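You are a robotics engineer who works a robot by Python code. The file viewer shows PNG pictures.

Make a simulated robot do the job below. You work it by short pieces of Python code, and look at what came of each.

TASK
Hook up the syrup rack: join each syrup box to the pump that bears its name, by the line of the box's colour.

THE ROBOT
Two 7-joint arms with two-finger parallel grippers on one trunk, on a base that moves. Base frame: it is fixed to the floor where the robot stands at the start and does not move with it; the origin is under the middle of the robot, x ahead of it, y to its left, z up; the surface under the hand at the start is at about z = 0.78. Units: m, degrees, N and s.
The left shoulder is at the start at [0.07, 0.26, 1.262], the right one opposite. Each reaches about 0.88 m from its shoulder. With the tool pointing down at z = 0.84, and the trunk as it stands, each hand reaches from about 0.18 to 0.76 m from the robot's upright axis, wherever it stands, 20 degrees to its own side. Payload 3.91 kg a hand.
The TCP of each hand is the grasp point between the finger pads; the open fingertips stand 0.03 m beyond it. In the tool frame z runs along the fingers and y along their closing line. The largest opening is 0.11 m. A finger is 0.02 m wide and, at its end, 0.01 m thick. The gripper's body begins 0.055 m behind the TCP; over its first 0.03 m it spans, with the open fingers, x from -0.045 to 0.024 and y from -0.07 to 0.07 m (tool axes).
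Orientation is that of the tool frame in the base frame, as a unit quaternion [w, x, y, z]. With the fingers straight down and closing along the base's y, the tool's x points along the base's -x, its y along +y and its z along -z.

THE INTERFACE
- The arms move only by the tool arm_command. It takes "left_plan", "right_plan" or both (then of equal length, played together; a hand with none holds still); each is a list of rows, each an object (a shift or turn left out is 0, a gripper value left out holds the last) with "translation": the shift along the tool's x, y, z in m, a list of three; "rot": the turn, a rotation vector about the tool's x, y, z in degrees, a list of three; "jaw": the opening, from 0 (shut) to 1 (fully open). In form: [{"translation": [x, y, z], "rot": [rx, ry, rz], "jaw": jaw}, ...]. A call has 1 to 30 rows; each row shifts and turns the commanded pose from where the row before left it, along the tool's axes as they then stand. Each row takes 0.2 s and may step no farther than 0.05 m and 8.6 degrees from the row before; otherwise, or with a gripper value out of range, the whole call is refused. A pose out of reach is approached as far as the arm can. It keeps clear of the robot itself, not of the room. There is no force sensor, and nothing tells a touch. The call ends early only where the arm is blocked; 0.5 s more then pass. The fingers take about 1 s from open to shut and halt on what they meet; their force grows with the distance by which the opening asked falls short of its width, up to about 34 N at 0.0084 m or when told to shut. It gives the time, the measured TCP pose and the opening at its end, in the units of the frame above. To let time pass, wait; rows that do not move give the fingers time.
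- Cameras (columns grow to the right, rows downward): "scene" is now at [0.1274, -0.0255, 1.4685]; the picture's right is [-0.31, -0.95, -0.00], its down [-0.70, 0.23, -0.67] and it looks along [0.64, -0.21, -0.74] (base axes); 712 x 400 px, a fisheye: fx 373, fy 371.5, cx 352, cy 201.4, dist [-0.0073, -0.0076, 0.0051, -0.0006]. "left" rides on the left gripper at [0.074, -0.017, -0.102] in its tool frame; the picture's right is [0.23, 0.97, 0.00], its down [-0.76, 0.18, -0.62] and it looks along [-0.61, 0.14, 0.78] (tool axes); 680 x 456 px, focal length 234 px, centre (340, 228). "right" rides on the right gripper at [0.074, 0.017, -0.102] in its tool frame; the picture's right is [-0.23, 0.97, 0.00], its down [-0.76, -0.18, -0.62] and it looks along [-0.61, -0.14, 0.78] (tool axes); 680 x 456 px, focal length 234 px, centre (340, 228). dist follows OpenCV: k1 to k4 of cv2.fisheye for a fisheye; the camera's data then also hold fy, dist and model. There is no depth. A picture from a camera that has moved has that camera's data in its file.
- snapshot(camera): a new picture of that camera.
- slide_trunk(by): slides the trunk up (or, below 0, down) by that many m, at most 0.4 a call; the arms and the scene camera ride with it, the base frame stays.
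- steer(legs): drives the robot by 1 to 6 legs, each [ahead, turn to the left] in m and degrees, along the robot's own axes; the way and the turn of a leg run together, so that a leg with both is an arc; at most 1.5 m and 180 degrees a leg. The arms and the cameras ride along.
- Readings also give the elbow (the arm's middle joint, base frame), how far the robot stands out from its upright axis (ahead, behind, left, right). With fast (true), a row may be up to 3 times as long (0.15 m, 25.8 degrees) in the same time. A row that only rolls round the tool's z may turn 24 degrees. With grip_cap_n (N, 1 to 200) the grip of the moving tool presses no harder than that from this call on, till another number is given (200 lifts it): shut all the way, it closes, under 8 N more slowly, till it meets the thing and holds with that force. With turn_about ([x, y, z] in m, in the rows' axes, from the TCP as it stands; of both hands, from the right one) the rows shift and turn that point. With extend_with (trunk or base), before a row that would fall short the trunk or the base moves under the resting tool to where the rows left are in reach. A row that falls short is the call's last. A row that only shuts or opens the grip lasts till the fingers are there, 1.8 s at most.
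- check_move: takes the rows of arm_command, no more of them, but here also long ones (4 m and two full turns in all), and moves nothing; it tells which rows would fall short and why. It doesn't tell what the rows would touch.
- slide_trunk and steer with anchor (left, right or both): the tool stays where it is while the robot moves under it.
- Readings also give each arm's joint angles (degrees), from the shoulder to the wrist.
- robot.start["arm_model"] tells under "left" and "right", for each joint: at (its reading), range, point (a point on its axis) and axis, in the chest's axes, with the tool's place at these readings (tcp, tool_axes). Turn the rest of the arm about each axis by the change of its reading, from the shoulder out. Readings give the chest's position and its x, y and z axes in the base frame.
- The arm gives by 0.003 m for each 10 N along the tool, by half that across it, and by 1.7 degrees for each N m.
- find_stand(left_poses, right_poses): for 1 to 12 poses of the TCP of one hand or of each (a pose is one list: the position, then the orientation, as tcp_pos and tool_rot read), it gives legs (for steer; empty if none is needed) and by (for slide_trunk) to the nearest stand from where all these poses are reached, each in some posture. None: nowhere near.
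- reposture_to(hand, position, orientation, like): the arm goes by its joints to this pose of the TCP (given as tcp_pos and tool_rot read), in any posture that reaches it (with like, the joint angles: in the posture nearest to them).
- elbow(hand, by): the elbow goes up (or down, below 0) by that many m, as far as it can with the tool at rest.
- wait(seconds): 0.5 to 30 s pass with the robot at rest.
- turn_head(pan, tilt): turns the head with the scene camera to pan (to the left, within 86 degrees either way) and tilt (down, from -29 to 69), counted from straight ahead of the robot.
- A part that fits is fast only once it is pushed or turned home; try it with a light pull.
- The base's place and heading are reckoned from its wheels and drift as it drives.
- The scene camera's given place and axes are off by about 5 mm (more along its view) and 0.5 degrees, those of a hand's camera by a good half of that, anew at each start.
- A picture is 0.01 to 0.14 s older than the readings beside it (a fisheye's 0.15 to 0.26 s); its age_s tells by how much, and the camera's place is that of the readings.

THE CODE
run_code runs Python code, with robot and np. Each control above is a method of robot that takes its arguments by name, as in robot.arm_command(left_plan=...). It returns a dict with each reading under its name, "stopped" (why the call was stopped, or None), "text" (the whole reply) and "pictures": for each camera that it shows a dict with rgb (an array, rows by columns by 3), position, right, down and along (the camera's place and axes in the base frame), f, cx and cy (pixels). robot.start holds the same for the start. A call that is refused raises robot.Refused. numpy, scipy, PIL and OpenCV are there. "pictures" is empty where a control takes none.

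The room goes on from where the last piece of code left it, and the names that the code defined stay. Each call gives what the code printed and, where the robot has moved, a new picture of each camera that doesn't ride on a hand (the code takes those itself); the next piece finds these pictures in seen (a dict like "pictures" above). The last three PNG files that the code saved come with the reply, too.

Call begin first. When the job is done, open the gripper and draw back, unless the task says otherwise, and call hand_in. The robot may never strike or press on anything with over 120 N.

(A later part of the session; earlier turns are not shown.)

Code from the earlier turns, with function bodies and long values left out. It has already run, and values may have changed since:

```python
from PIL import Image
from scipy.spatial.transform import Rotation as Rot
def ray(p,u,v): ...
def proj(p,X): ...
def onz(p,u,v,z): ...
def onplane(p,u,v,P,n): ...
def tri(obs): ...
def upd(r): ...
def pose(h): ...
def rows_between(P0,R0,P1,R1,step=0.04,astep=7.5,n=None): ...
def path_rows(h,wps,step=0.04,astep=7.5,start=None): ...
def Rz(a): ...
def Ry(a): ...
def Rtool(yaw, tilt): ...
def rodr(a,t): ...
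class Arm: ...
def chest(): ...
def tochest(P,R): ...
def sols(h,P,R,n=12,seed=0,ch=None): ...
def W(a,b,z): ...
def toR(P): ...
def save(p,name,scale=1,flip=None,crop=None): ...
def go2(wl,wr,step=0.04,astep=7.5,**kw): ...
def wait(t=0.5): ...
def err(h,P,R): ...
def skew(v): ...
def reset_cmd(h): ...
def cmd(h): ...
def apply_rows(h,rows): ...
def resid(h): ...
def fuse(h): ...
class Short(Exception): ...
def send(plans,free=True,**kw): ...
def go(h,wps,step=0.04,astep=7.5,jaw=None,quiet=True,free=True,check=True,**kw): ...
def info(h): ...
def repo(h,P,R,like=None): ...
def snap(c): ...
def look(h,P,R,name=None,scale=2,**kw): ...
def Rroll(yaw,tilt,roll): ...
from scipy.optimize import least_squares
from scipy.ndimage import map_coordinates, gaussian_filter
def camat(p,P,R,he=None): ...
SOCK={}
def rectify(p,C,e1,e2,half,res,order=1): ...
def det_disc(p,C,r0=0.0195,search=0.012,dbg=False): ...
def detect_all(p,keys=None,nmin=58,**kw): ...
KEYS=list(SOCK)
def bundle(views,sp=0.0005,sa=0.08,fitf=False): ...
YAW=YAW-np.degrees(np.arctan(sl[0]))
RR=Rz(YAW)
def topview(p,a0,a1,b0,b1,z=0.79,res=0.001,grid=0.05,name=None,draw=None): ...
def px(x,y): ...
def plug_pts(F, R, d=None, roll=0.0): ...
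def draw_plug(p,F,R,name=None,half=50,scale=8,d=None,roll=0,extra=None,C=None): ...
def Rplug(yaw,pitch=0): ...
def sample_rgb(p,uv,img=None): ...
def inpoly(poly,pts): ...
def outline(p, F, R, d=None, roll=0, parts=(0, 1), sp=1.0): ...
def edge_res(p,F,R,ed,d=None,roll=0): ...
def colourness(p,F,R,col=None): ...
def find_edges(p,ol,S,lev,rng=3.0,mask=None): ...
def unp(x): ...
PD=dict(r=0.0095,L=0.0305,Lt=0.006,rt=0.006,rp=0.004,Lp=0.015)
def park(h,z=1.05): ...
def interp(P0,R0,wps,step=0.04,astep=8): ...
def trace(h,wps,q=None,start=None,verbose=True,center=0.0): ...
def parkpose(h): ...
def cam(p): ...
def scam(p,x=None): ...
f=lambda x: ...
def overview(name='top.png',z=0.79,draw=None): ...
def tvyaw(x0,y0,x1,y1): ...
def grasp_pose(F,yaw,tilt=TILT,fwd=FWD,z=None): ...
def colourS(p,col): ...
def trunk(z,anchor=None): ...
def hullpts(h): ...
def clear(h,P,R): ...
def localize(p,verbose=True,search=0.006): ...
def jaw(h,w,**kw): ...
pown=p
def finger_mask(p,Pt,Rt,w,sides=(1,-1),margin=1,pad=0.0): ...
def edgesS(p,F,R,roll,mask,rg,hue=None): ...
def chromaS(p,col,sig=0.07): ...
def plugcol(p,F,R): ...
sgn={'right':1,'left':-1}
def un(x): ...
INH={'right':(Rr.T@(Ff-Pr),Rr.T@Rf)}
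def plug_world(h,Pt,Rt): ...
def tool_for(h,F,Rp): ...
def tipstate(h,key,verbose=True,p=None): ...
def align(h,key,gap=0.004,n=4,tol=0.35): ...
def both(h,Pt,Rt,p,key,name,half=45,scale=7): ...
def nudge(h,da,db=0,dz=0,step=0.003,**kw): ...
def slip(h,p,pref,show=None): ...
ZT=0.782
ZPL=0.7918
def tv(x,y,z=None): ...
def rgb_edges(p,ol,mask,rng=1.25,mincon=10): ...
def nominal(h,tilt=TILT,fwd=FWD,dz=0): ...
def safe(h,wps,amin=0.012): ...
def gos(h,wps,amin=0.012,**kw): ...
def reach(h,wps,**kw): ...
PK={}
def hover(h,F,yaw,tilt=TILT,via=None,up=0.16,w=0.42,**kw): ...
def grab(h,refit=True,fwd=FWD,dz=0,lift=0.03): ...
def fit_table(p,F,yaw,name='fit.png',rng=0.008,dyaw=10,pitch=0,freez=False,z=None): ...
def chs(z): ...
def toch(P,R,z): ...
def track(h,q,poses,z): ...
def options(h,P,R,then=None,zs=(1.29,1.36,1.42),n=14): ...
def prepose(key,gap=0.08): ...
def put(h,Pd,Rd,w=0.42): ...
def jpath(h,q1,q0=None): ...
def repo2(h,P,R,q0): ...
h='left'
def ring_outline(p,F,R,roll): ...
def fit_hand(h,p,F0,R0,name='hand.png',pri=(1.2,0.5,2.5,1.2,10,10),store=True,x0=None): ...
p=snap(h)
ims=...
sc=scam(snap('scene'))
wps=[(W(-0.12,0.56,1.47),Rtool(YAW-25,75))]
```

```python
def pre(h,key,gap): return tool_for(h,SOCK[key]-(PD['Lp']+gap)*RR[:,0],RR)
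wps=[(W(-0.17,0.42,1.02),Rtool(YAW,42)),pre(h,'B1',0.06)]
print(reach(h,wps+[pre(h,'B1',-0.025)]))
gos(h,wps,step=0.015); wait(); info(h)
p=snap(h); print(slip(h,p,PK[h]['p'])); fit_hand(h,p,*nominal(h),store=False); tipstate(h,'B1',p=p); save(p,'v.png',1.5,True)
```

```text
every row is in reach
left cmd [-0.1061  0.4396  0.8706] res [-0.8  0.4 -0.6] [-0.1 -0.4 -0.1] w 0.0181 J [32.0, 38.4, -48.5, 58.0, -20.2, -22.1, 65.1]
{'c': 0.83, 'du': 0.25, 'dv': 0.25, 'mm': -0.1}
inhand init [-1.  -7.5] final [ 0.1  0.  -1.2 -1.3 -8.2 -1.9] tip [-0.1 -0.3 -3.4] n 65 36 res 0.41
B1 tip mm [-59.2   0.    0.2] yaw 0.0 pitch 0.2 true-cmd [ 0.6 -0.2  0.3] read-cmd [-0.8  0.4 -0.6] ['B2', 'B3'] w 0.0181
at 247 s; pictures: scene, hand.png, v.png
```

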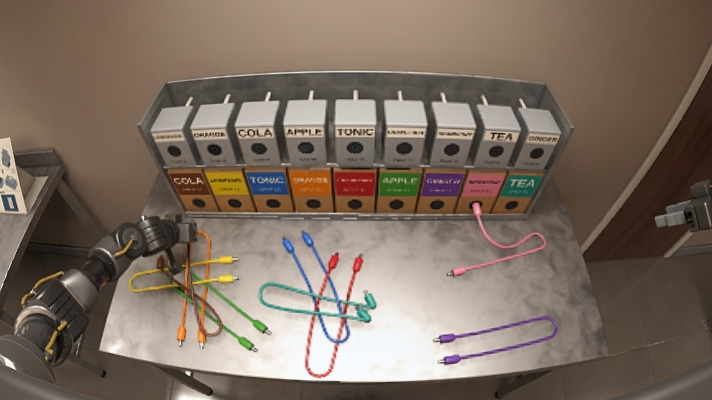

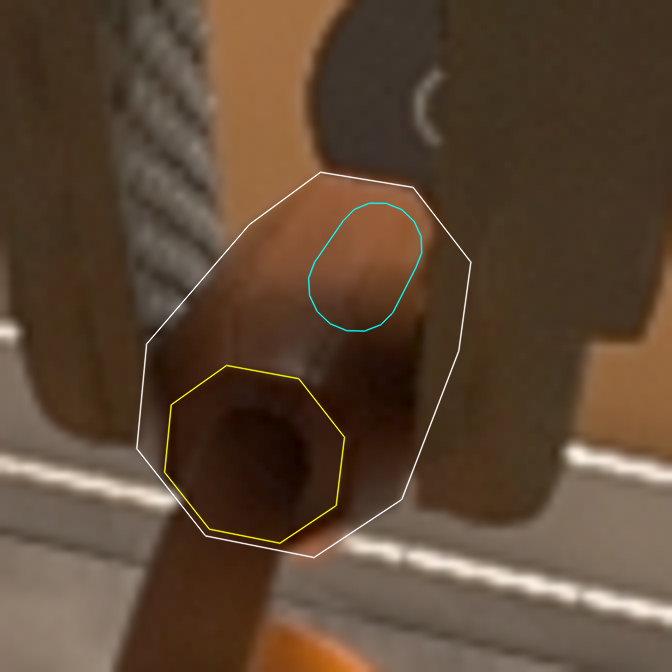

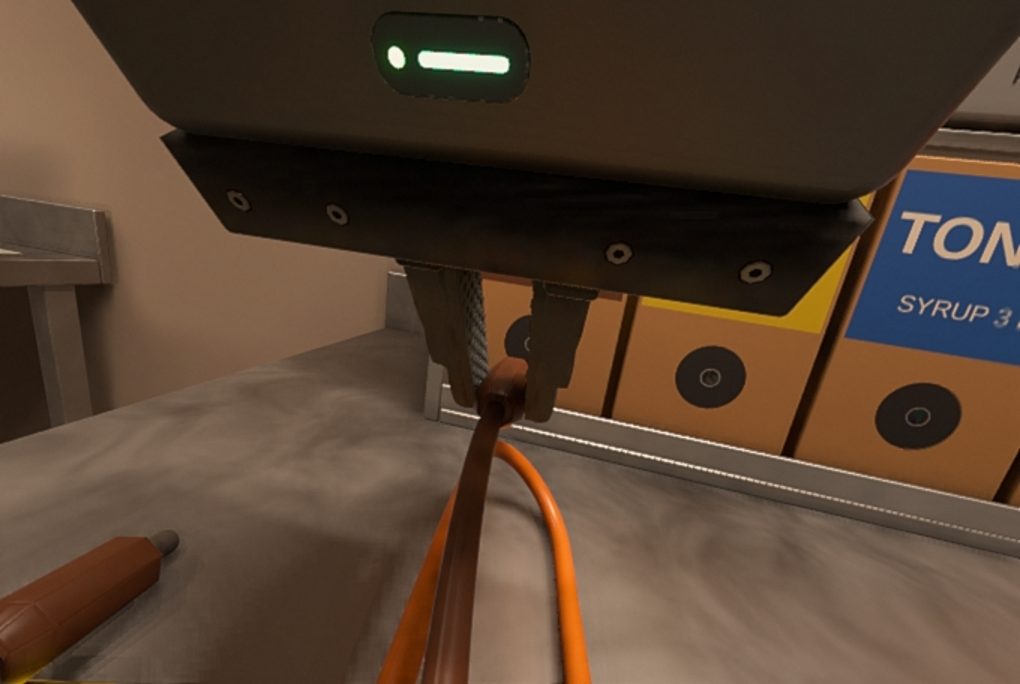

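```python
def push(h,key):
    tip,p0,Pt,Rt=align(h,key,0.004,n=3,tol=0.6)
    ca=tip[0]   # commanded depth, in the terms of the measured tip
    def to(depth,dz=0):
        nonlocal ca
        nudge(h,depth-ca,0,dz,step=0.002); ca=depth; t,p,Pt,Rt,det=tipstate(h,key); s_=slip(h,p,p0)
        print('    cmd %.1f lag %.1f'%(ca,ca-t[0]),s_)
        if not det: print('no discs: depth from readings only')
        return t,s_,p
    t,s_,p=to(4.5)
    if t[0]<1.2 or abs(s_['mm'])>1.5: print('BLOCKED at the mouth?'); return False
    t,s_,p=to(12)
    if t[0]<6 or abs(s_['mm'])>1.5: print('BLOCKED?'); return False
    t,s_,p=to(20)
    if abs(s_['mm'])>2: print('SLIP'); return False
    t,s_,p=to(23)
    for i in range(3):
        t2,s_,p=to(ca+1.5)
        if t2[0]-t[0]<0.35 and t2[0]>14: break
        t=t2
    else: print('no plateau'); return False
    home=t2[0]; t,s_,p=to(home-2.0)
    print('HOME at %.1f; after light pull %.1f'%(home,t[0])); 
    nudge(h,2.0); return home-t[0]<0.5
def release(h,key,w=0.38,back=0.05):
    jaw(h,w); P,R=cmd(h); go(h,[(P-back*R[:,2],R)],step=0.015); wait(); p=snap(h); Pt,Rt,_=localize(p)
    c_=camat(p,Pt,Rt); draw_plug(c_,SOCK[key],RR,'seat.png',half=42,scale=7); return p
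ok=push('left','B1'); print(ok)
```

```text
B1 tip mm [-4.   0.   0.6] yaw -0.0 pitch 0.2 true-cmd [-0.2 -0.   0.3] read-cmd [-0.6  0.1 -0.1] ['B2'] w 0.0181
B1 tip mm [ 3.8 -1.  -0.2] yaw -0.0 pitch -0.1 true-cmd [-0.8 -1.  -0.3] read-cmd [-0.9 -0.8 -0.2] ['B2'] w 0.0181
    cmd 4.5 lag 0.7 {'c': 0.96, 'du': -0.25, 'dv': 0.0, 'mm': -0.2}
B1 tip mm [10.  -1.1 -0.3] yaw -0.1 pitch -0.1 true-cmd [-2.1 -1.1 -0.4] read-cmd [-3.4 -0.4 -0.2] ['B2'] w 0.0181
    cmd 12.0 lag 2.0 {'c': 0.94, 'du': 0.0, 'dv': 0.0, 'mm': 0.0}
B1 tip mm [15.7 -1.7 -0.9] yaw -0.1 pitch -0.2 true-cmd [-4.3 -1.7 -0.9] read-cmd [-6.5  0.2 -0.3] ['B2'] w 0.0181
    cmd 20.0 lag 4.3 {'c': 0.93, 'du': 0.0, 'dv': 0.0, 'mm': 0.0}
B1 tip mm [16.9 -2.3 -1.2] yaw -0.1 pitch -0.4 true-cmd [-6.1 -2.3 -1.1] read-cmd [-9.2  0.4  0. ] ['B2'] w 0.0181
    cmd 23.0 lag 6.1 {'c': 0.91, 'du': 0.0, 'dv': 0.125, 'mm': -0.1}
B1 tip mm [17.4 -2.5 -1.3] yaw -0.2 pitch -0.5 true-cmd [-7.  -2.5 -1.1] read-cmd [-10.7   0.6   0.1] ['B2'] w 0.0181
    cmd 24.5 lag 7.1 {'c': 0.88, 'du': 0.0, 'dv': 0.0, 'mm': 0.0}
B1 tip mm [18.  -2.6 -1.8] yaw -0.2 pitch -0.6 true-cmd [-7.9 -2.6 -1.5] read-cmd [-11.2   0.9   0.5] ['B2'] w 0.0181
    cmd 26.0 lag 8.0 {'c': 0.87, 'du': 0.25, 'dv': -0.125, 'mm': 0.3}
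B1 tip mm [18.4 -2.9 -1.9] yaw -0.2 pitch -0.7 true-cmd [-8.9 -2.8 -1.5] read-cmd [-12.6   0.9   0.6] ['B2'] w 0.0181
    cmd 27.5 lag 9.1 {'c': 0.88, 'du': 0.0, 'dv': -0.125, 'mm': 0.1}
no plateau
False
at 259 s; pictures: scene
```

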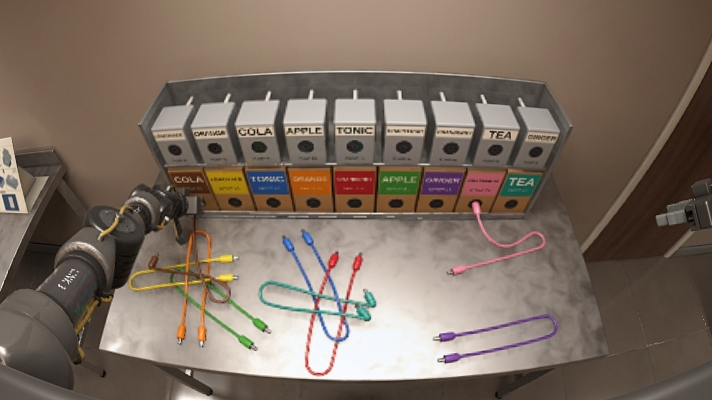

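```python
nudge(h,-9)
RB={'left':0.01980,'right':0.01989}; RP=0.01845
def localize(p,verbose=True,search=0.006):
    h=p['hand']; P,R=p['cmd']; Pm,Rm=p['tcp']; wgt=0.45 if np.linalg.norm(Pm-P)<0.0028 else 0.9
    P0=P+wgt*(Pm-P); R0=Rot.from_rotvec(0.45*Rot.from_matrix(Rm@R.T).as_rotvec()).as_matrix()@R; q=camat(p,P0,R0)
    det={**detect_all(q,[k for k in KEYS if k[0]=='B'],r0=0.0199,search=search,nmin=48),**detect_all(q,[k for k in KEYS if k[0]=='P'],r0=0.0185,search=search,nmin=46)}
    un=lambda x:(P0+RR@x[:3]*1e-3,Rot.from_rotvec(np.radians(x[3:])).as_matrix()@R0)
    if not det:
        if verbose: print('no discs')
        return P0,R0,det
    Xs=np.array([SOCK[k] for k in det]); uv=np.array([d['uv'] for d in det.values()]); w=np.array([0.15 if d['n']>=66 else 0.35 for d in det.values()])[:,None]
    D0=-toR(q['position'])[0]; Dm=np.array([D0*(RB[h] if k[0]=='B' else RP)/d['r'] for k,d in det.items()]); sD=np.array([(0.0005 if k[0]=='B' else 0.001)*(1 if d['n']>=66 else 3) for k,d in det.items()])
    def f(x):
        c_=camat(p,*un(x)); return np.r_[((proj(c_,Xs)-uv)/w).ravel(),(-toR(c_['position'])[0]-Dm)/sD,x[:3]/[2.0,1.2,1.2],x[3:]/0.2]
    sol=least_squares(f,np.zeros(6),loss='soft_l1',f_scale=2)
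    Pt,Rt=un(sol.x)
    if verbose: print('loc',{k:(d['n'],round(float(d['r']*1000),2)) for k,d in det.items()},'true-cmd',np.round(RR.T@(Pt-P)*1000,1),np.round(RR.T@np.degrees(Rot.from_matrix(Rt@R.T).as_rotvec()),2),'res %.2f'%np.abs(sol.fun[:-6]).mean())
    return Pt,Rt,det
tip,p,Pt,Rt,det=tipstate(h,'B1'); localize(p)
nudge(h,-4); tip,p,Pt,Rt,det=tipstate(h,'B1')
nudge(h,-2); tip,p,Pt,Rt,det=tipstate(h,'B1')
nudge(h,2); p=release(h,'B1')
```

```text
B1 tip mm [14.2 -0.3 -0.6] yaw -0.1 pitch -0.4 true-cmd [-4.3 -0.4 -0.5] read-cmd [-3.9  0.8  0. ] ['B2'] w 0.0181
loc {'B2': (72, 19.71)} true-cmd [-4.3 -0.4 -0.5] [ 0.11  0.43 -0.13] res 0.09
B1 tip mm [14.4 -0.4 -0.6] yaw -0.1 pitch -0.3 true-cmd [-0.1 -0.5 -0.5] read-cmd [-0.8 -0.3  0.4] ['B2'] w 0.0181
B1 tip mm [14.4 -0.4 -0.7] yaw -0.1 pitch -0.1 true-cmd [ 1.8 -0.5 -0.7] read-cmd [ 1.  -0.3  0.3] ['B2'] w 0.0181
loc {'B1': (54, 19.83), 'B2': (72, 19.87), 'B3': (58, 19.89)} true-cmd [ 0.7  0.2 -0.7] [ 0.15  0.02 -0.14] res 0.14
at 266 s; pictures: scene, seat.png
```

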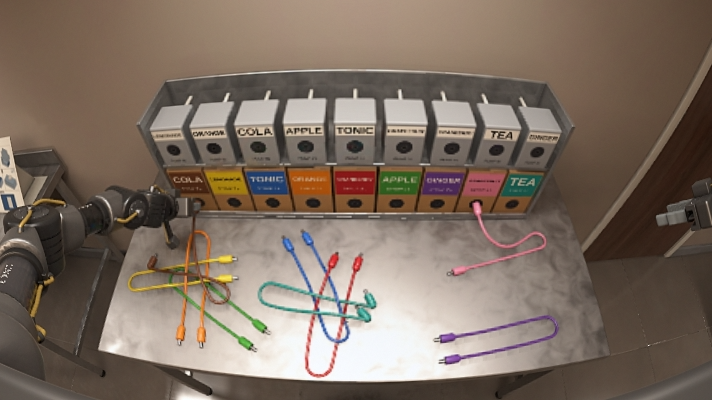

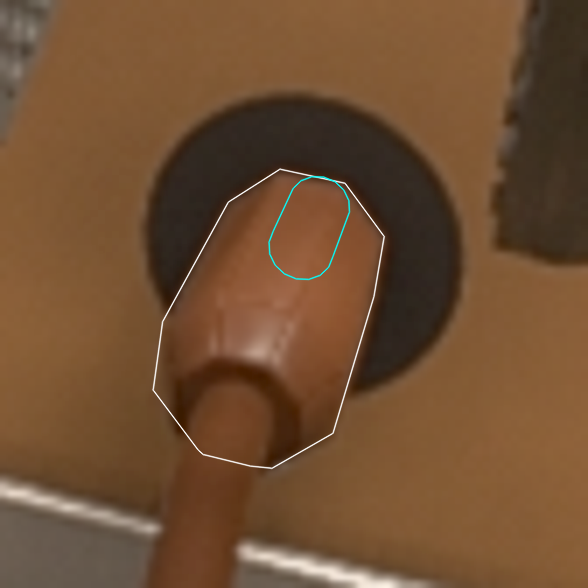

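```python
def gap(p,key,name='seat.png',verbose=True):
    Pt,Rt,det=localize(p,False); c_=camat(p,Pt,Rt); m=finger_mask(c_,Pt,Rt,p['w'])
    un=lambda x:(SOCK[key]+RR@x[:3]*1e-3,RR@Rplug(x[3],x[4]))
    rgbf=np.log(p['rgb'].astype(float)+25); G=np.stack([np.stack(np.gradient(gaussian_filter(rgbf[...,c],0.9))[::-1],-1) for c in range(3)],2)
    def score(x):
        ol=outline(c_,*un(x),roll=x[5],parts=(0,),sp=1.5)+ring_outline(c_,*un(x),x[5]); pts=np.array([o[4] for o in ol]); nr=np.array([o[5] for o in ol]); iy,ix=np.rint(pts[:,1]).astype(int),np.rint(pts[:,0]).astype(int)
        return np.minimum(np.linalg.norm((G[iy,ix]*nr[:,None]).sum(-1),axis=1),0.15)[~m[iy,ix]].mean()
    cand=[np.array([a,0,0,0,0,r]) for a in np.arange(-10,2.1,0.5) for r in(-15,0,15)]; x=cand[int(np.argmax([score(c) for c in cand]))]
    for rg in(1.75,1.5,1.25):
        ed=rgb_edges(c_,outline(c_,*un(x),roll=x[5],parts=(0,)),m,rg)+rgb_edges(c_,ring_outline(c_,*un(x),x[5]),m,rg,5)
        sol=least_squares(lambda x:np.r_[edge_res(c_,*un(x),ed,roll=x[5])/0.6,x/[10,0.1,0.05,0.3,0.3,30]],x,loss='soft_l1'); x=sol.x
    if verbose: print(key,'gap %.1f mm'%-x[0],np.round(x[1:],1),'n',len(ed),list(det))
    return -x[0],draw_plug(c_,*un(x),name,half=42,scale=6,roll=x[5])
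def release(h,key,w=0.38,back=0.055):
    jaw(h,w); P,R=cmd(h); go(h,[(P-back*R[:,2],R)],step=0.015); wait(); p=snap(h); gap(p,key); return p
gap(p,'B1')
P,R=cmd(h); gos(h,[(W(-0.2,0.46,1.02),R),parkpose(h)])
overview();
```

```text
B1 gap 0.5 mm [-0.1 -0.   0.4  0.1  0.1] n 120 ['B1', 'B2', 'B3']
at 269 s; pictures: scene, seat.png, top.png
```

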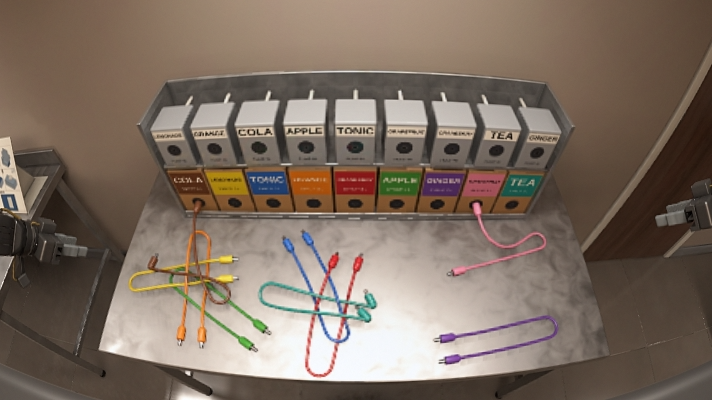

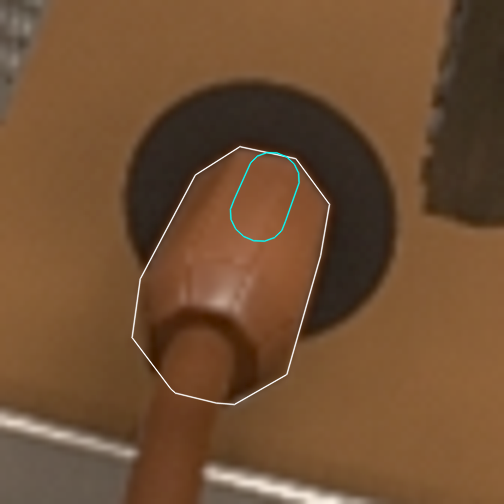

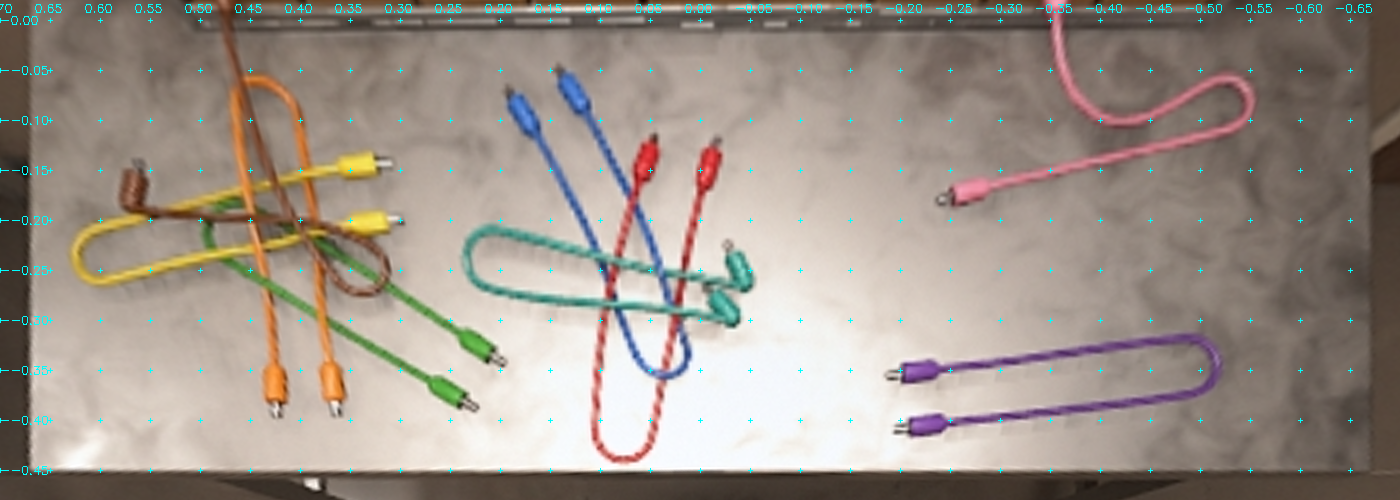

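```python
h='right'; F=tv(732,252); yw=tvyaw(745,288,728,243); print(yw-YAW)
Pg,Rg=grasp_pose(F,yw)
print(reach(h,[(W(-0.25,-0.25,1.0),Rtool(YAW+30,25)),(Pg+[0,0,0.1],Rg),(Pg,Rg)]))
hover(h,F,yw,via=[(W(-0.25,-0.25,1.0),Rtool(YAW+30,25))],up=0.1,w=0.34)
topview(cam(snap(h)),-0.33,-0.18,-0.11,0.07,res=0.0002,grid=0.02,name='a.png',z=ZPL);
```

```text
20.695450734063282
every row is in reach
right cmd [-0.2565 -0.0412  0.8597] res [0.3 0.  1.3] [-0.   0.1  0. ] w 0.0374 J [50.2, 15.5, -102.0, 85.8, -27.3, -53.2, 110.1]
plug [-0.2373 -0.0326  0.7918] yaw 22.7 pitch -0.3 roll -2 moved [-5.3 -0.6 -0. ] res 0.25 n 108
at 274 s; pictures: scene, v.png, fit.png, a.png
```

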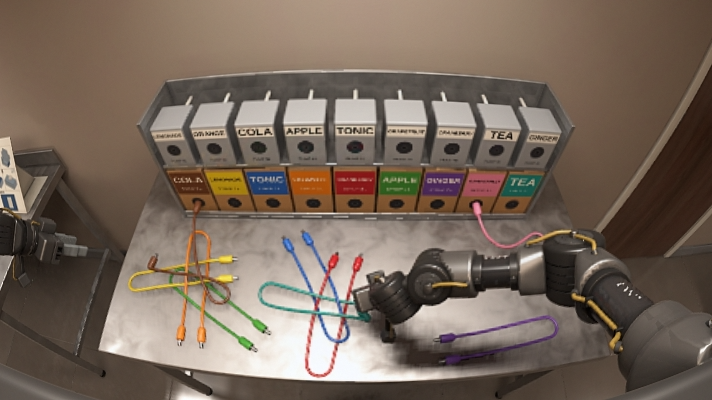

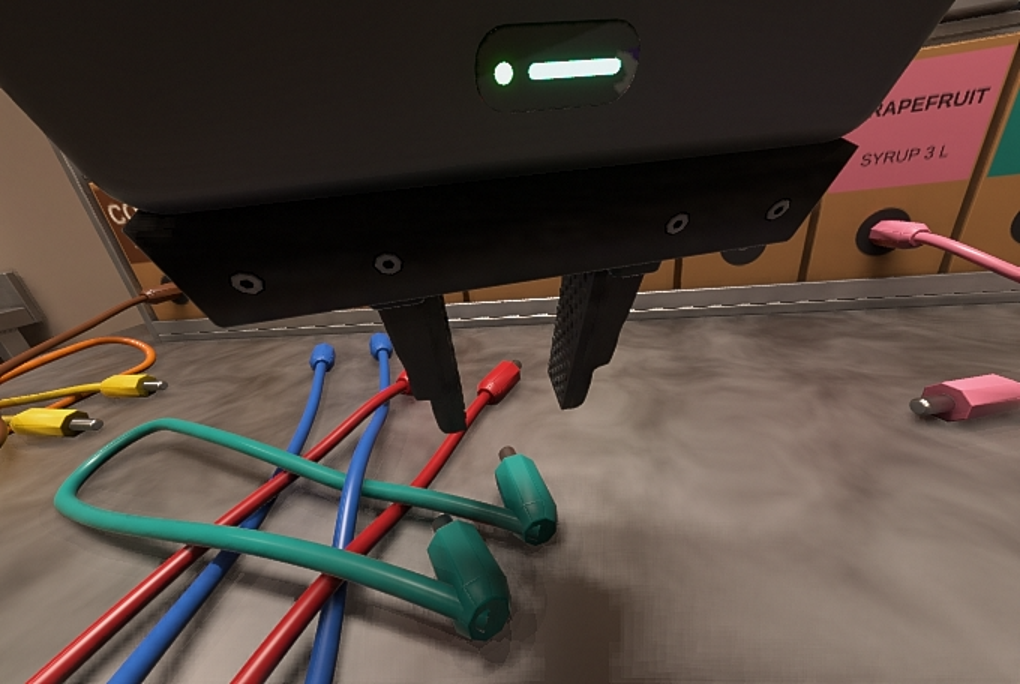

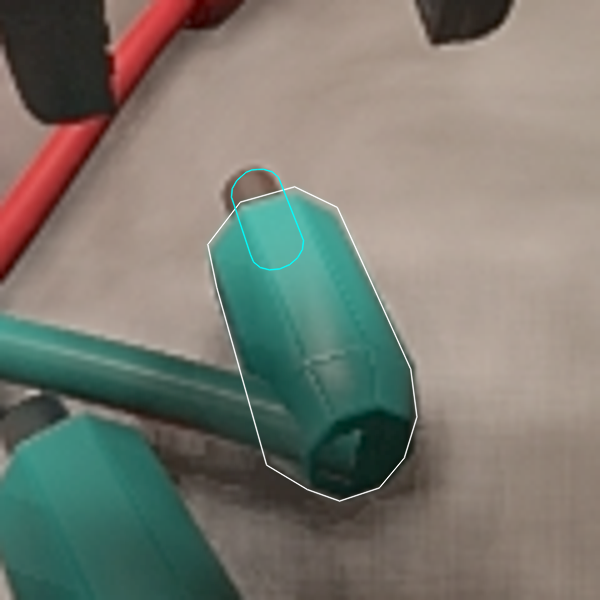

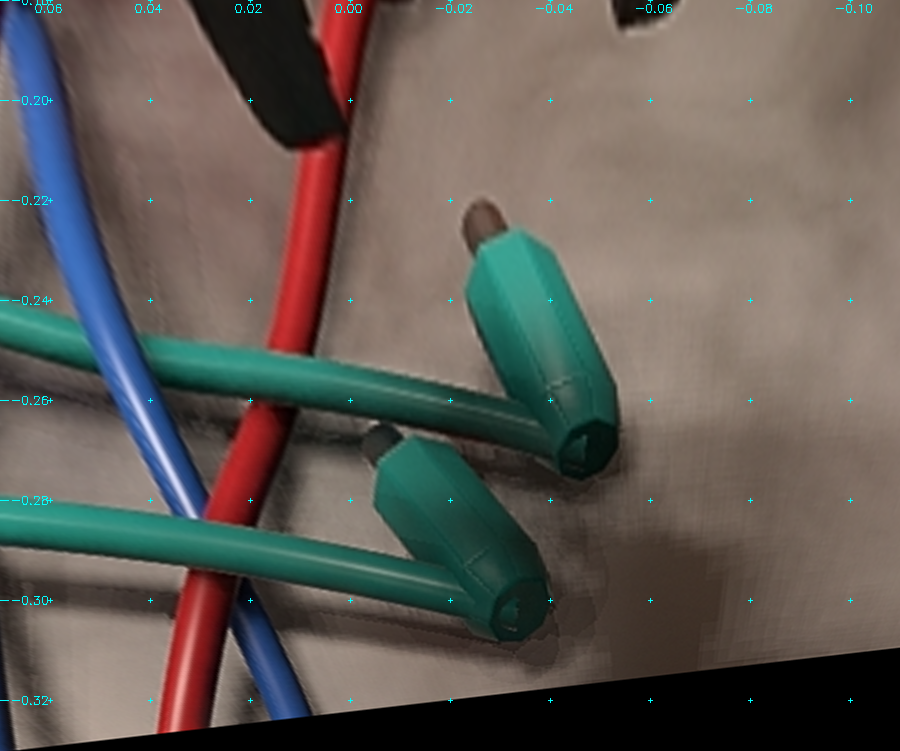

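```python
F=tv(714,147); yw=tvyaw(704,192,717,138); print(yw-YAW)
Pg,Rg=grasp_pose(F,yw); P,R=cmd(h)
for z in (1.425,): print(reach(h,[(P+[0,0,0.04],R),(Pg+[0,0,0.07],Rg),(Pg,Rg),prepose('B5',0.05),prepose('B5',-0.008)]))
options(h,Pg,Rg,[prepose('B5',0.05),prepose('B5',-0.008)],zs=(1.25,1.30,1.35),n=6)
```

```text
-13.535856369134244
right hand would fall short: row 5 (row 5: the arm is stretched; short by 0.044 m and 0.0 degrees; the last pose is in reach with the trunk moved by -0.2 m; with extend_with the robot looks for a place from which the rows are in reach)
1.25 [ 36.  -1. -51.  79. -25. -89.  88.] m 22 path ok margin 16 end [ 55.  -7. -43.  49. -34. -69.  74.]
1.25 [ 34.  -3. -60.  78.  33. -89.  39.] m 20 path ok margin 12 end [ 47. -11. -34.  54.  -2. -74.  38.]
1.25 [  84.  -12. -128.   72.  -60.  -25. -167.] m 5 path FAIL
1.3 [ 38.   0. -59.  71. -23. -80.  93.] m 23 path ok margin 15 end [ 55.  -8. -51.  40. -29. -59.  75.]
1.3 [  78.  -13. -132.   64.  -54.  -25. -171.] m 1 path FAIL
1.35 [ 38.  -1. -66.  61. -15. -72.  92.] m 22 path ok margin 11 end [ 55. -12. -52.  25. -18. -48.  66.]
1.35 [  72.  -17. -140.   54.  -47.  -21. -172.] m 0 path FAIL
at 274 s; pictures: scene
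```

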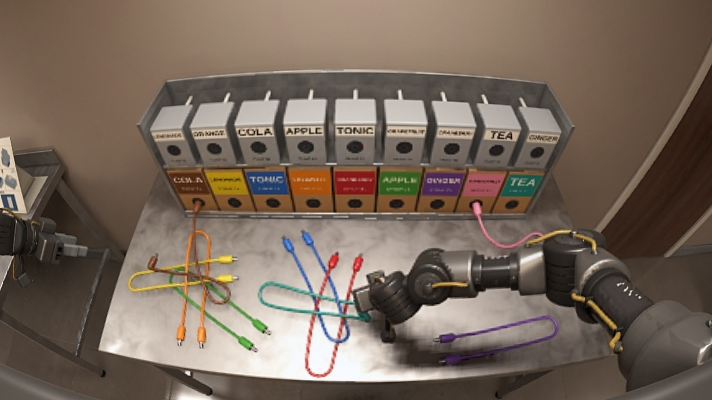

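```python
P,R=cmd('right'); gos('right',[(P+[0,0,0.1],R),(W(-0.25,-0.3,1.05),Rtool(YAW+30,25)),(parkpose('right')[0]+[0,0,0.08],parkpose('right')[1])])
trunk(1.32); h='left'
via=[(W(-0.22,0.3,1.0),Rtool(YAW-25,25))]
print(reach(h,via+[(Pg+[0,0,0.12],Rg),(Pg,Rg),prepose('B5',0.05),prepose('B5',-0.01)]))
hover(h,F,yw,via=via,up=0.12)
print(reach(h,[(Pg,Rg),prepose('B5',0.05),prepose('B5',-0.01)]))
```

```text
chest [0.1301, -0.057, 1.3233]
every row is in reach
left cmd [-0.154  -0.0077  0.86  ] res [-0.1  0.3 -0.2] [ 0.  -0.1  0.1] w 0.0464 J [69.2, 3.3, -104.7, 75.2, -48.6, -40.3, 137.3]
plug [-0.1334 -0.0129  0.7918] yaw -17.0 pitch 3.2 roll -11 moved [-6.4  1.1  0. ] res 0.25 n 130
every row is in reach
at 285 s; pictures: scene, v.png, fit.png
```

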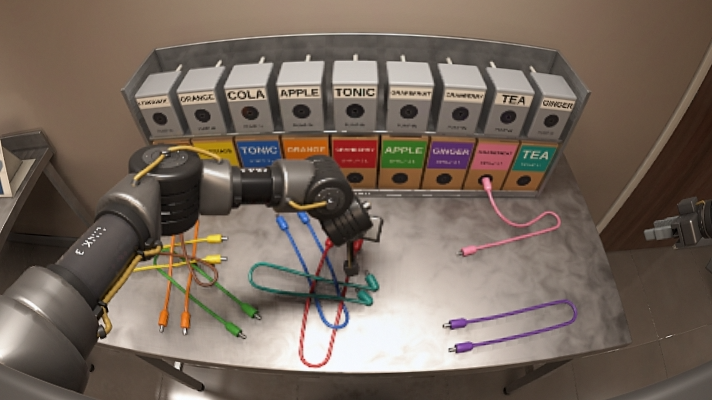

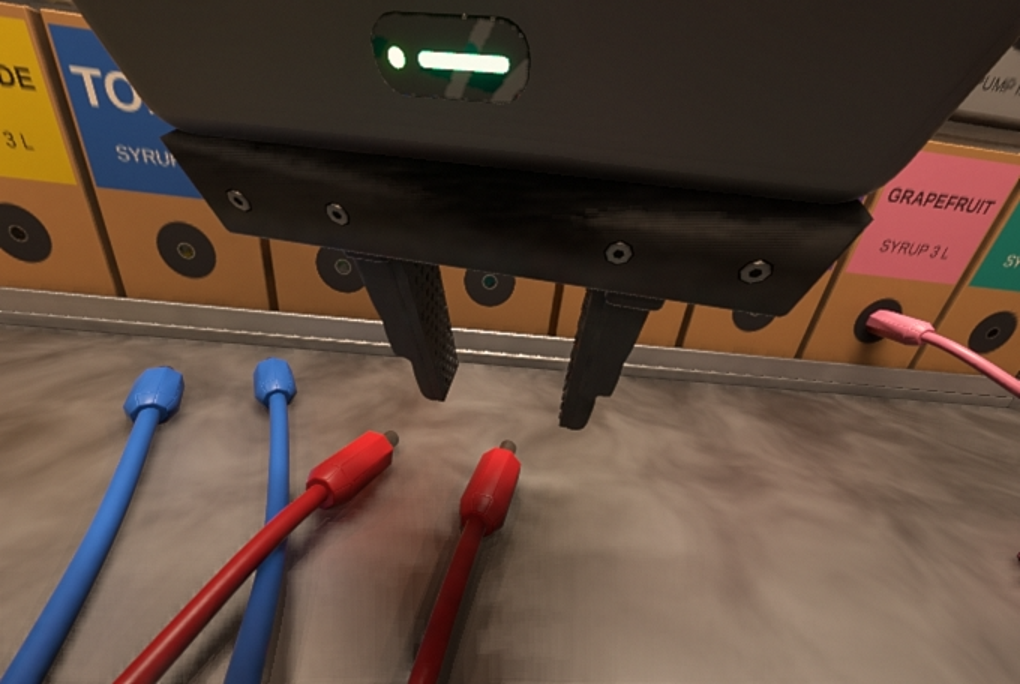

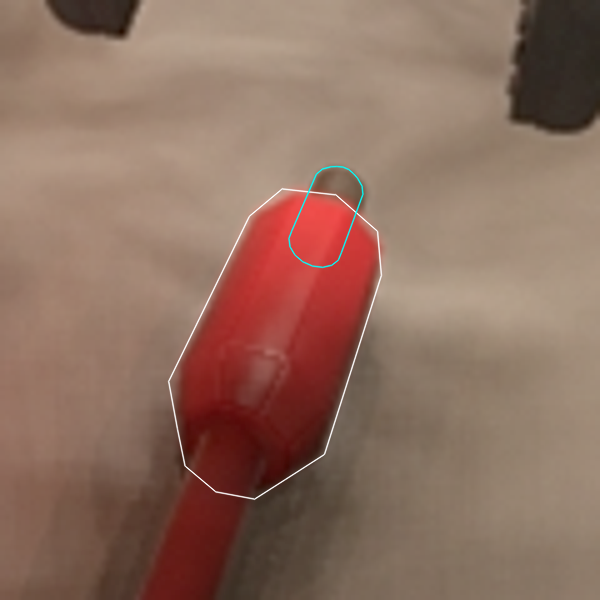

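```python
def approach(h,key,via=None,gap_=0.04,step=0.02):
    wps=(via or [])+[pre(h,key,gap_)]
    gos(h,wps,step=step,astep=6); wait(); info(h)
    p=snap(h); print(slip(h,p,PK[h]['p'])); old=INH[h]
    im=fit_hand(h,p,*PK[h]['nom'],name=None,store=False); tipstate(h,key,p=p); save(p,'v.png',1.5,True)
    im0=fit_hand(h,PK[h]['p'],*PK[h]['nom'],name=None,store=False)
    Image.fromarray(np.hstack([im0,im])).save('hand.png'); PK[h]['p2']=p
    print(reach(h,[pre(h,key,-0.026)]))
p=grab(h)
approach(h,'B5')
```

```text
plug [-0.1349 -0.012   0.7918] yaw -16.6 pitch 0.4 roll -1 moved [-1.5  0.9 -0. ] res 0.20 n 121
left cmd [-0.1613 -0.0036  0.8145] res [ 1.4  1.  -0.6] [ 0.1  0.3 -0.2] w 0.0464 J [66.1, 3.2, -109.7, 71.1, -39.3, -37.4, 129.8]
width 0.0183
inhand init [1.5 1.5] final [ 0.4  0.2 -0.1 -0.4 -1.1 -1.5] tip [ 0.4  0.1 -0.4] n 73 33 res 0.36
left cmd [-0.0837 -0.0003  0.8735] res [ 0.8  0.8 -0. ] [-0.1 -0.2 -0.1] w 0.018 J [69.7, -2.9, -99.9, 55.6, -50.6, -37.2, 139.1]
{'c': 0.7, 'du': 0.0, 'dv': 0.375, 'mm': -0.3}
inhand init [1. 0.] final [ 1.3  0.8 -0.4  0.1 -0.5  1. ] tip [ 1.3  0.8 -0.5] n 68 32 res 0.47
B5 tip mm [-39.3   0.6   1.4] yaw -0.1 pitch 0.1 true-cmd [0.5 0.6 1.3] read-cmd [ 0.8  0.8 -0. ] ['B2', 'B3', 'B4', 'B6', 'B7'] w 0.018
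inhand init [1.5 1.5] final [ 0.4  0.2 -0.1 -0.4 -1.1 -1.5] tip [ 0.4  0.1 -0.4] n 73 33 res 0.36
every row is in reach
at 294 s; pictures: scene, v.png, hand.png
```

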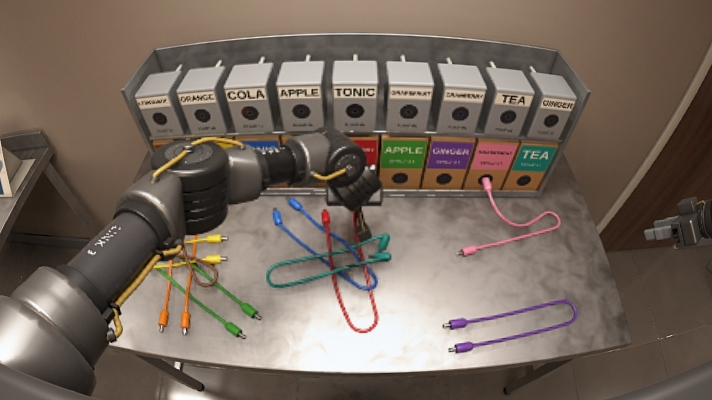

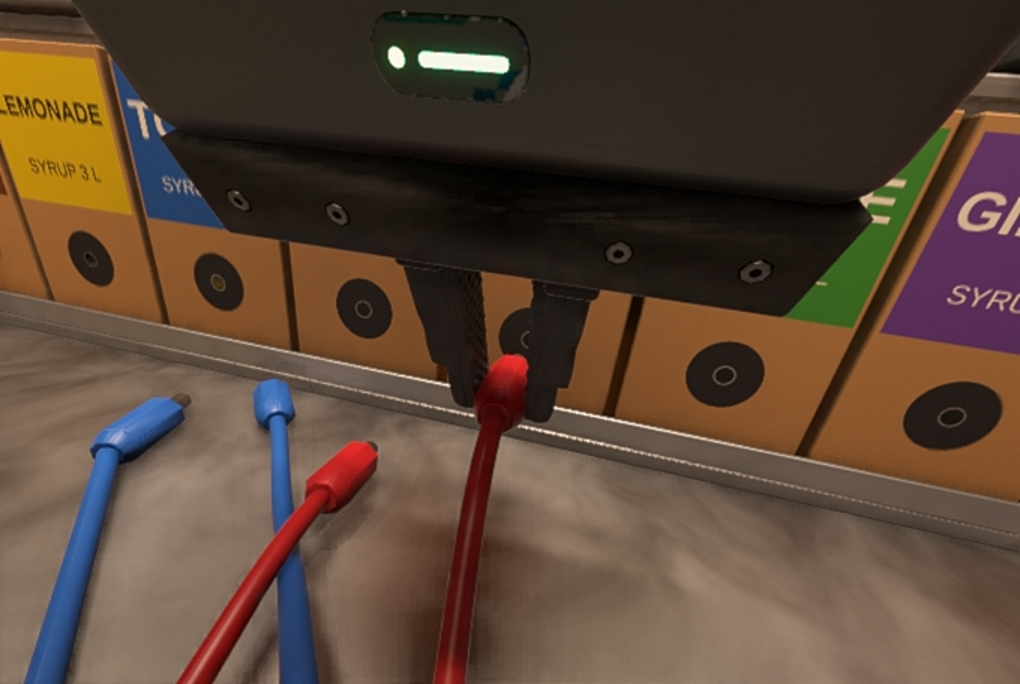

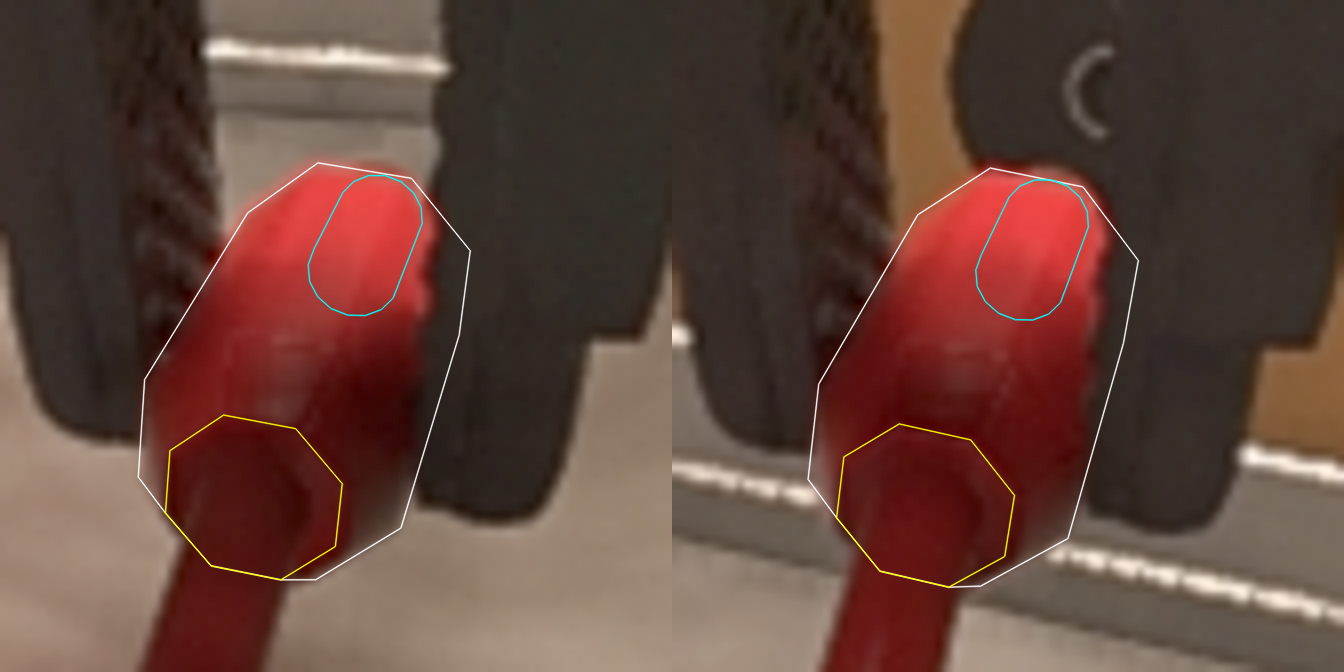

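```python
def push(h,key,gap_=0.004):
    tip,p0,Pt,Rt=align(h,key,gap_,n=3,tol=0.6)
    ca=tip[0]
    def to(depth,dz=0):
        nonlocal ca
        nudge(h,depth-ca,0,dz,step=0.002); ca=depth; t,p,Pt,Rt,det=tipstate(h,key,verbose=False); s_=slip(h,p,p0)
        print('   cmd %.1f tip'%ca,np.round(t,1),'lag %.1f read %.1f'%(ca-t[0],-(RR.T@(p['tcp'][0]-p['cmd'][0]))[0]*1000),'slip',s_['mm'],s_['c'],list(det))
        if s_['c']<0.5: s_['mm']=0
        return t,s_,p
    t,s_,p=to(4.5)
    if t[0]<1.2 or abs(s_['mm'])>1.5: print('BLOCKED at the mouth?'); return False
    t,s_,p=to(12)
    if t[0]<6 or abs(s_['mm'])>1.5: print('BLOCKED?'); return False
    t,s_,p=to(19)
    if abs(s_['mm'])>2: print('SLIP'); return False
    t,s_,p=to(22)
    for i in range(3):
        t2,s_,p=to(ca+1.5)
        if t2[0]-t[0]<0.4 and t2[0]>13.3: break
        t=t2
    else: print('no plateau'); to(t2[0]); return False
    home=t2[0]; t,s_,p=to(home-2.2)
    print('HOME at %.1f; after light pull %.1f'%(home,t[0])); 
    nudge(h,2.2); return home-t[0]<0.6
ok=push(h,'B5'); print(ok)
if ok:
    release(h,'B5'); P,R=cmd(h); gos(h,[(W(-0.2,0.1,1.02),Rtool(YAW-20,30)),parkpose(h)]); overview()
```

```text
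B5 tip mm [-2.7 -0.9  1.2] yaw -0.1 pitch 0.1 true-cmd [ 1.1 -0.8  1. ] read-cmd [ 0.6 -0.1  0.5] ['B3', 'B4', 'B6'] w 0.018
B5 tip mm [-3.5 -0.  -0.2] yaw -0.1 pitch 0.0 true-cmd [ 1.5 -0.7  0.6] read-cmd [ 2.5 -0.6 -0.3] ['B3', 'B4', 'B6'] w 0.018
   cmd 4.5 tip [ 3.  -0.7 -0.1] lag 1.5 read -0.3 slip 0.4 0.7 ['B3', 'B4', 'B6']
   cmd 12.0 tip [ 8.6 -0.6  0. ] lag 3.4 read 2.3 slip 0.4 0.69 ['B3', 'B4', 'B6']
   cmd 19.0 tip [14.2 -0.6  0.1] lag 4.8 read 4.6 slip 0.2 0.7 ['B3', 'B4', 'B6']
   cmd 22.0 tip [14.3 -0.6  0.1] lag 7.7 read 7.2 slip 0.4 0.66 ['B3', 'B4', 'B6']
   cmd 23.5 tip [14.4 -0.6  0.1] lag 9.1 read 8.6 slip 0.4 0.64 ['B3', 'B4', 'B6']
   cmd 12.2 tip [14.2 -0.5  0.1] lag -2.0 read -2.0 slip 0.3 0.73 ['B3', 'B4', 'B6']
HOME at 14.4; after light pull 14.2
True
B5 gap 0.2 mm [ 0.  -0.   0.5  0.6  3.1] n 118 ['B2', 'B3', 'B4', 'B5', 'B6', 'B7']
at 315 s; pictures: scene, seat.png, top.png
```

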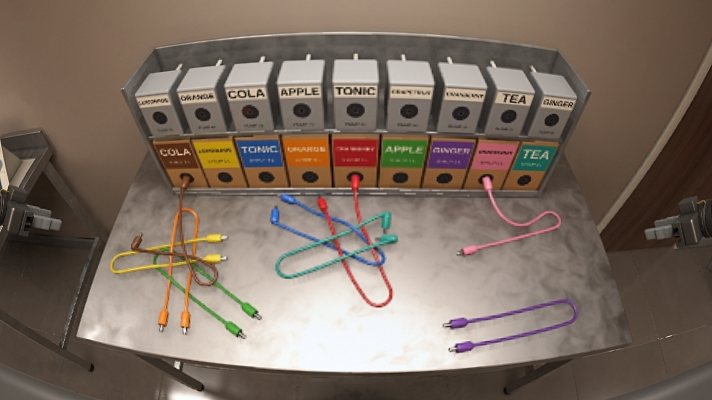

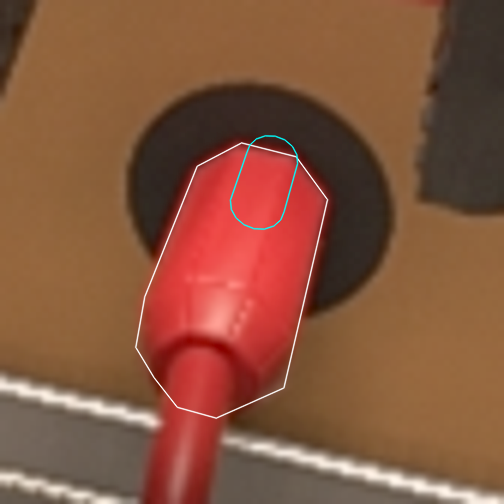

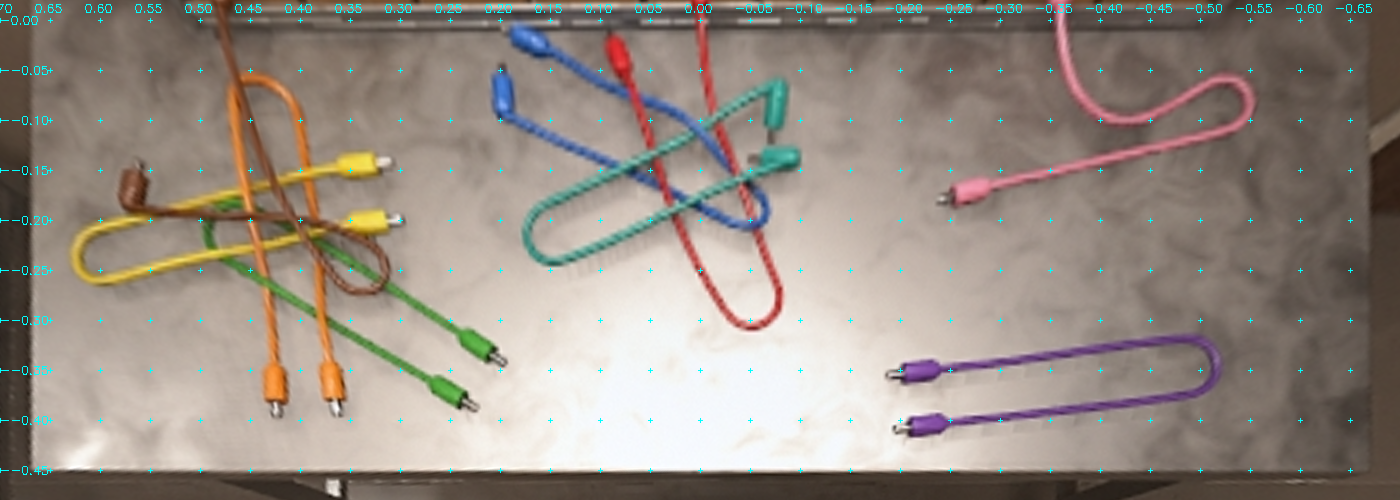

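```python
h='right'
def cable_pose(C,yaw,tilt):
    t=np.radians(tilt); P=np.array(C,float)-Rz(yaw)[:,0]*(0.025*np.sin(t)); P[2]=ZT+0.0015+0.03*np.cos(t)+0.01*abs(np.sin(t)); return P,Rtool(yaw,tilt)
C=tv(578,258); yw=tvyaw(640,228,570,261); print(yw-YAW)
Pc,Rc=cable_pose(C,yw,15)
via=[(W(-0.25,-0.25,1.02),Rtool(YAW+60,25)),(Pc+[0,0,0.13],Rc)]
print(reach(h,via+[(Pc,Rc),(Pc+[0,0,0.36],Rc),(W(-0.25,-0.3,1.17),Rtool(YAW+100,15))]))
gos(h,via+[(Pc+[0,0,0.05],Rc)],jaw=0.32); wait(); info(h)
p=snap(h); save(p,'v.png',1.5,True)
topview(cam(p),-0.30,-0.14,0.02,0.22,res=0.00025,grid=0.02,name='a.png',z=0.788,draw=[(C-0.02*Rz(yw)[:,0],C+0.02*Rz(yw)[:,0])]);
```

```text
115.24052926478682
every row is in reach
right cmd [-0.2306  0.1166  0.8665] res [0.9 0.3 0.7] [-0.2  0.1 -0. ] w 0.0352 J [71.1, -16.4, -103.6, 43.9, -62.5, 5.3, 37.1]
at 320 s; pictures: scene, v.png, a.png
```

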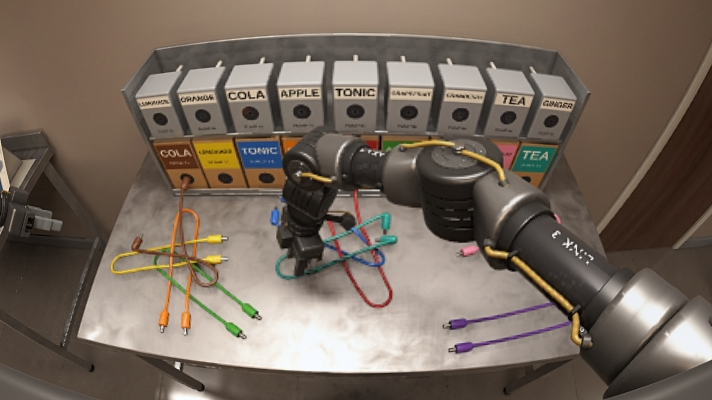

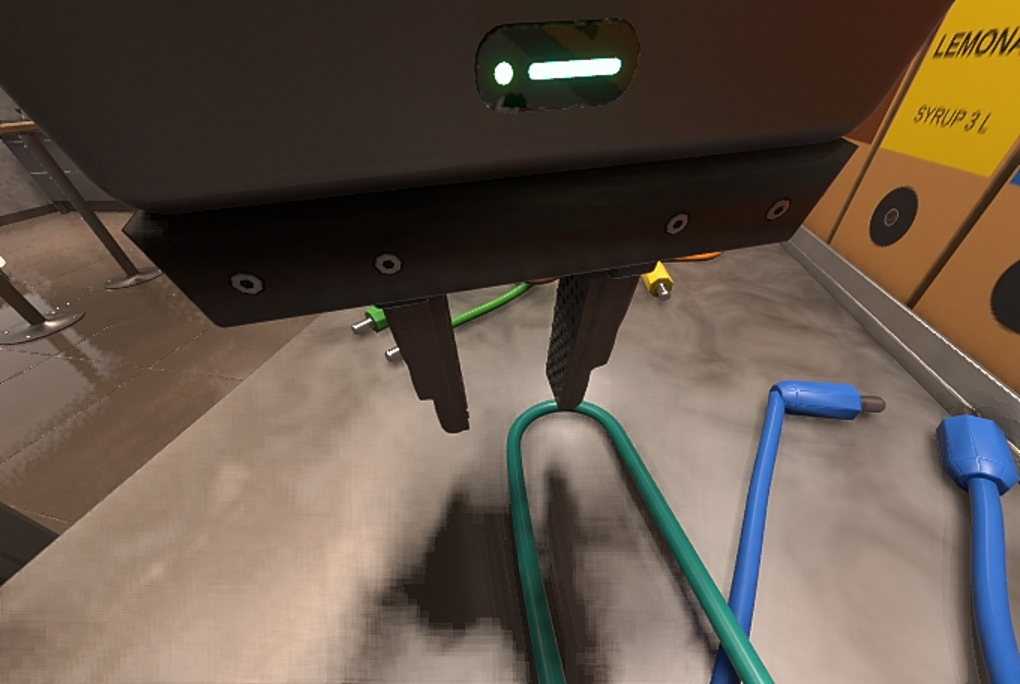

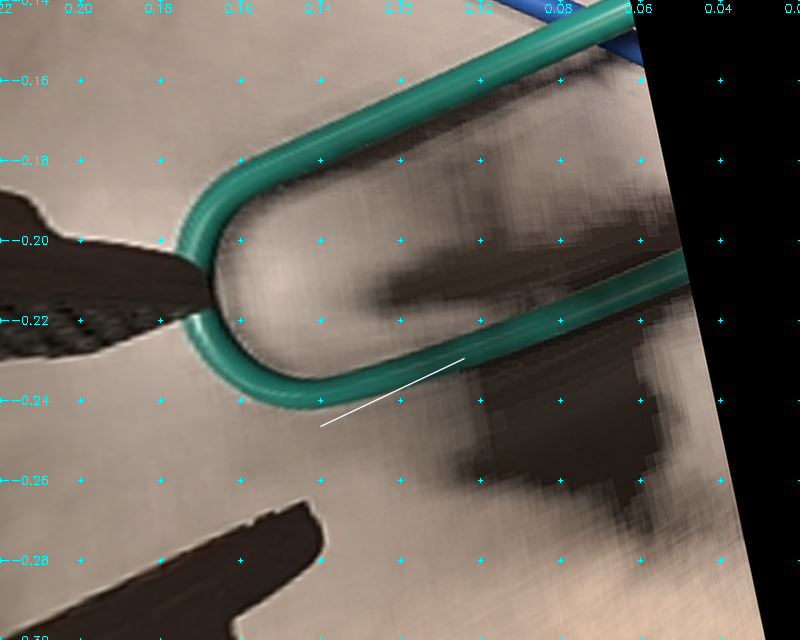

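```python
C=W(-0.2345,0.124,0.788); yw=YAW+108; Pc,Rc=cable_pose(C,yw,15)
gos(h,[(Pc+[0,0,0.025],Rc),(Pc,Rc)],step=0.008); wait(); print(jaw(h,0))
gos(h,[(W(-0.25,0.14,0.93),Rtool(yw,30))],step=0.01); wait(); save(snap(h),'v.png',1.5,True); info(h)
```

```text
0.0063
right cmd [-0.25    0.1398  0.9298] res [ 0.7 -0.3 -0.3] [ 0.  -0.2 -0. ] w 0.0063 J [70.8, -5.2, -91.2, 65.2, -58.9, 1.6, 48.7]
at 326 s; pictures: scene, v.png
```

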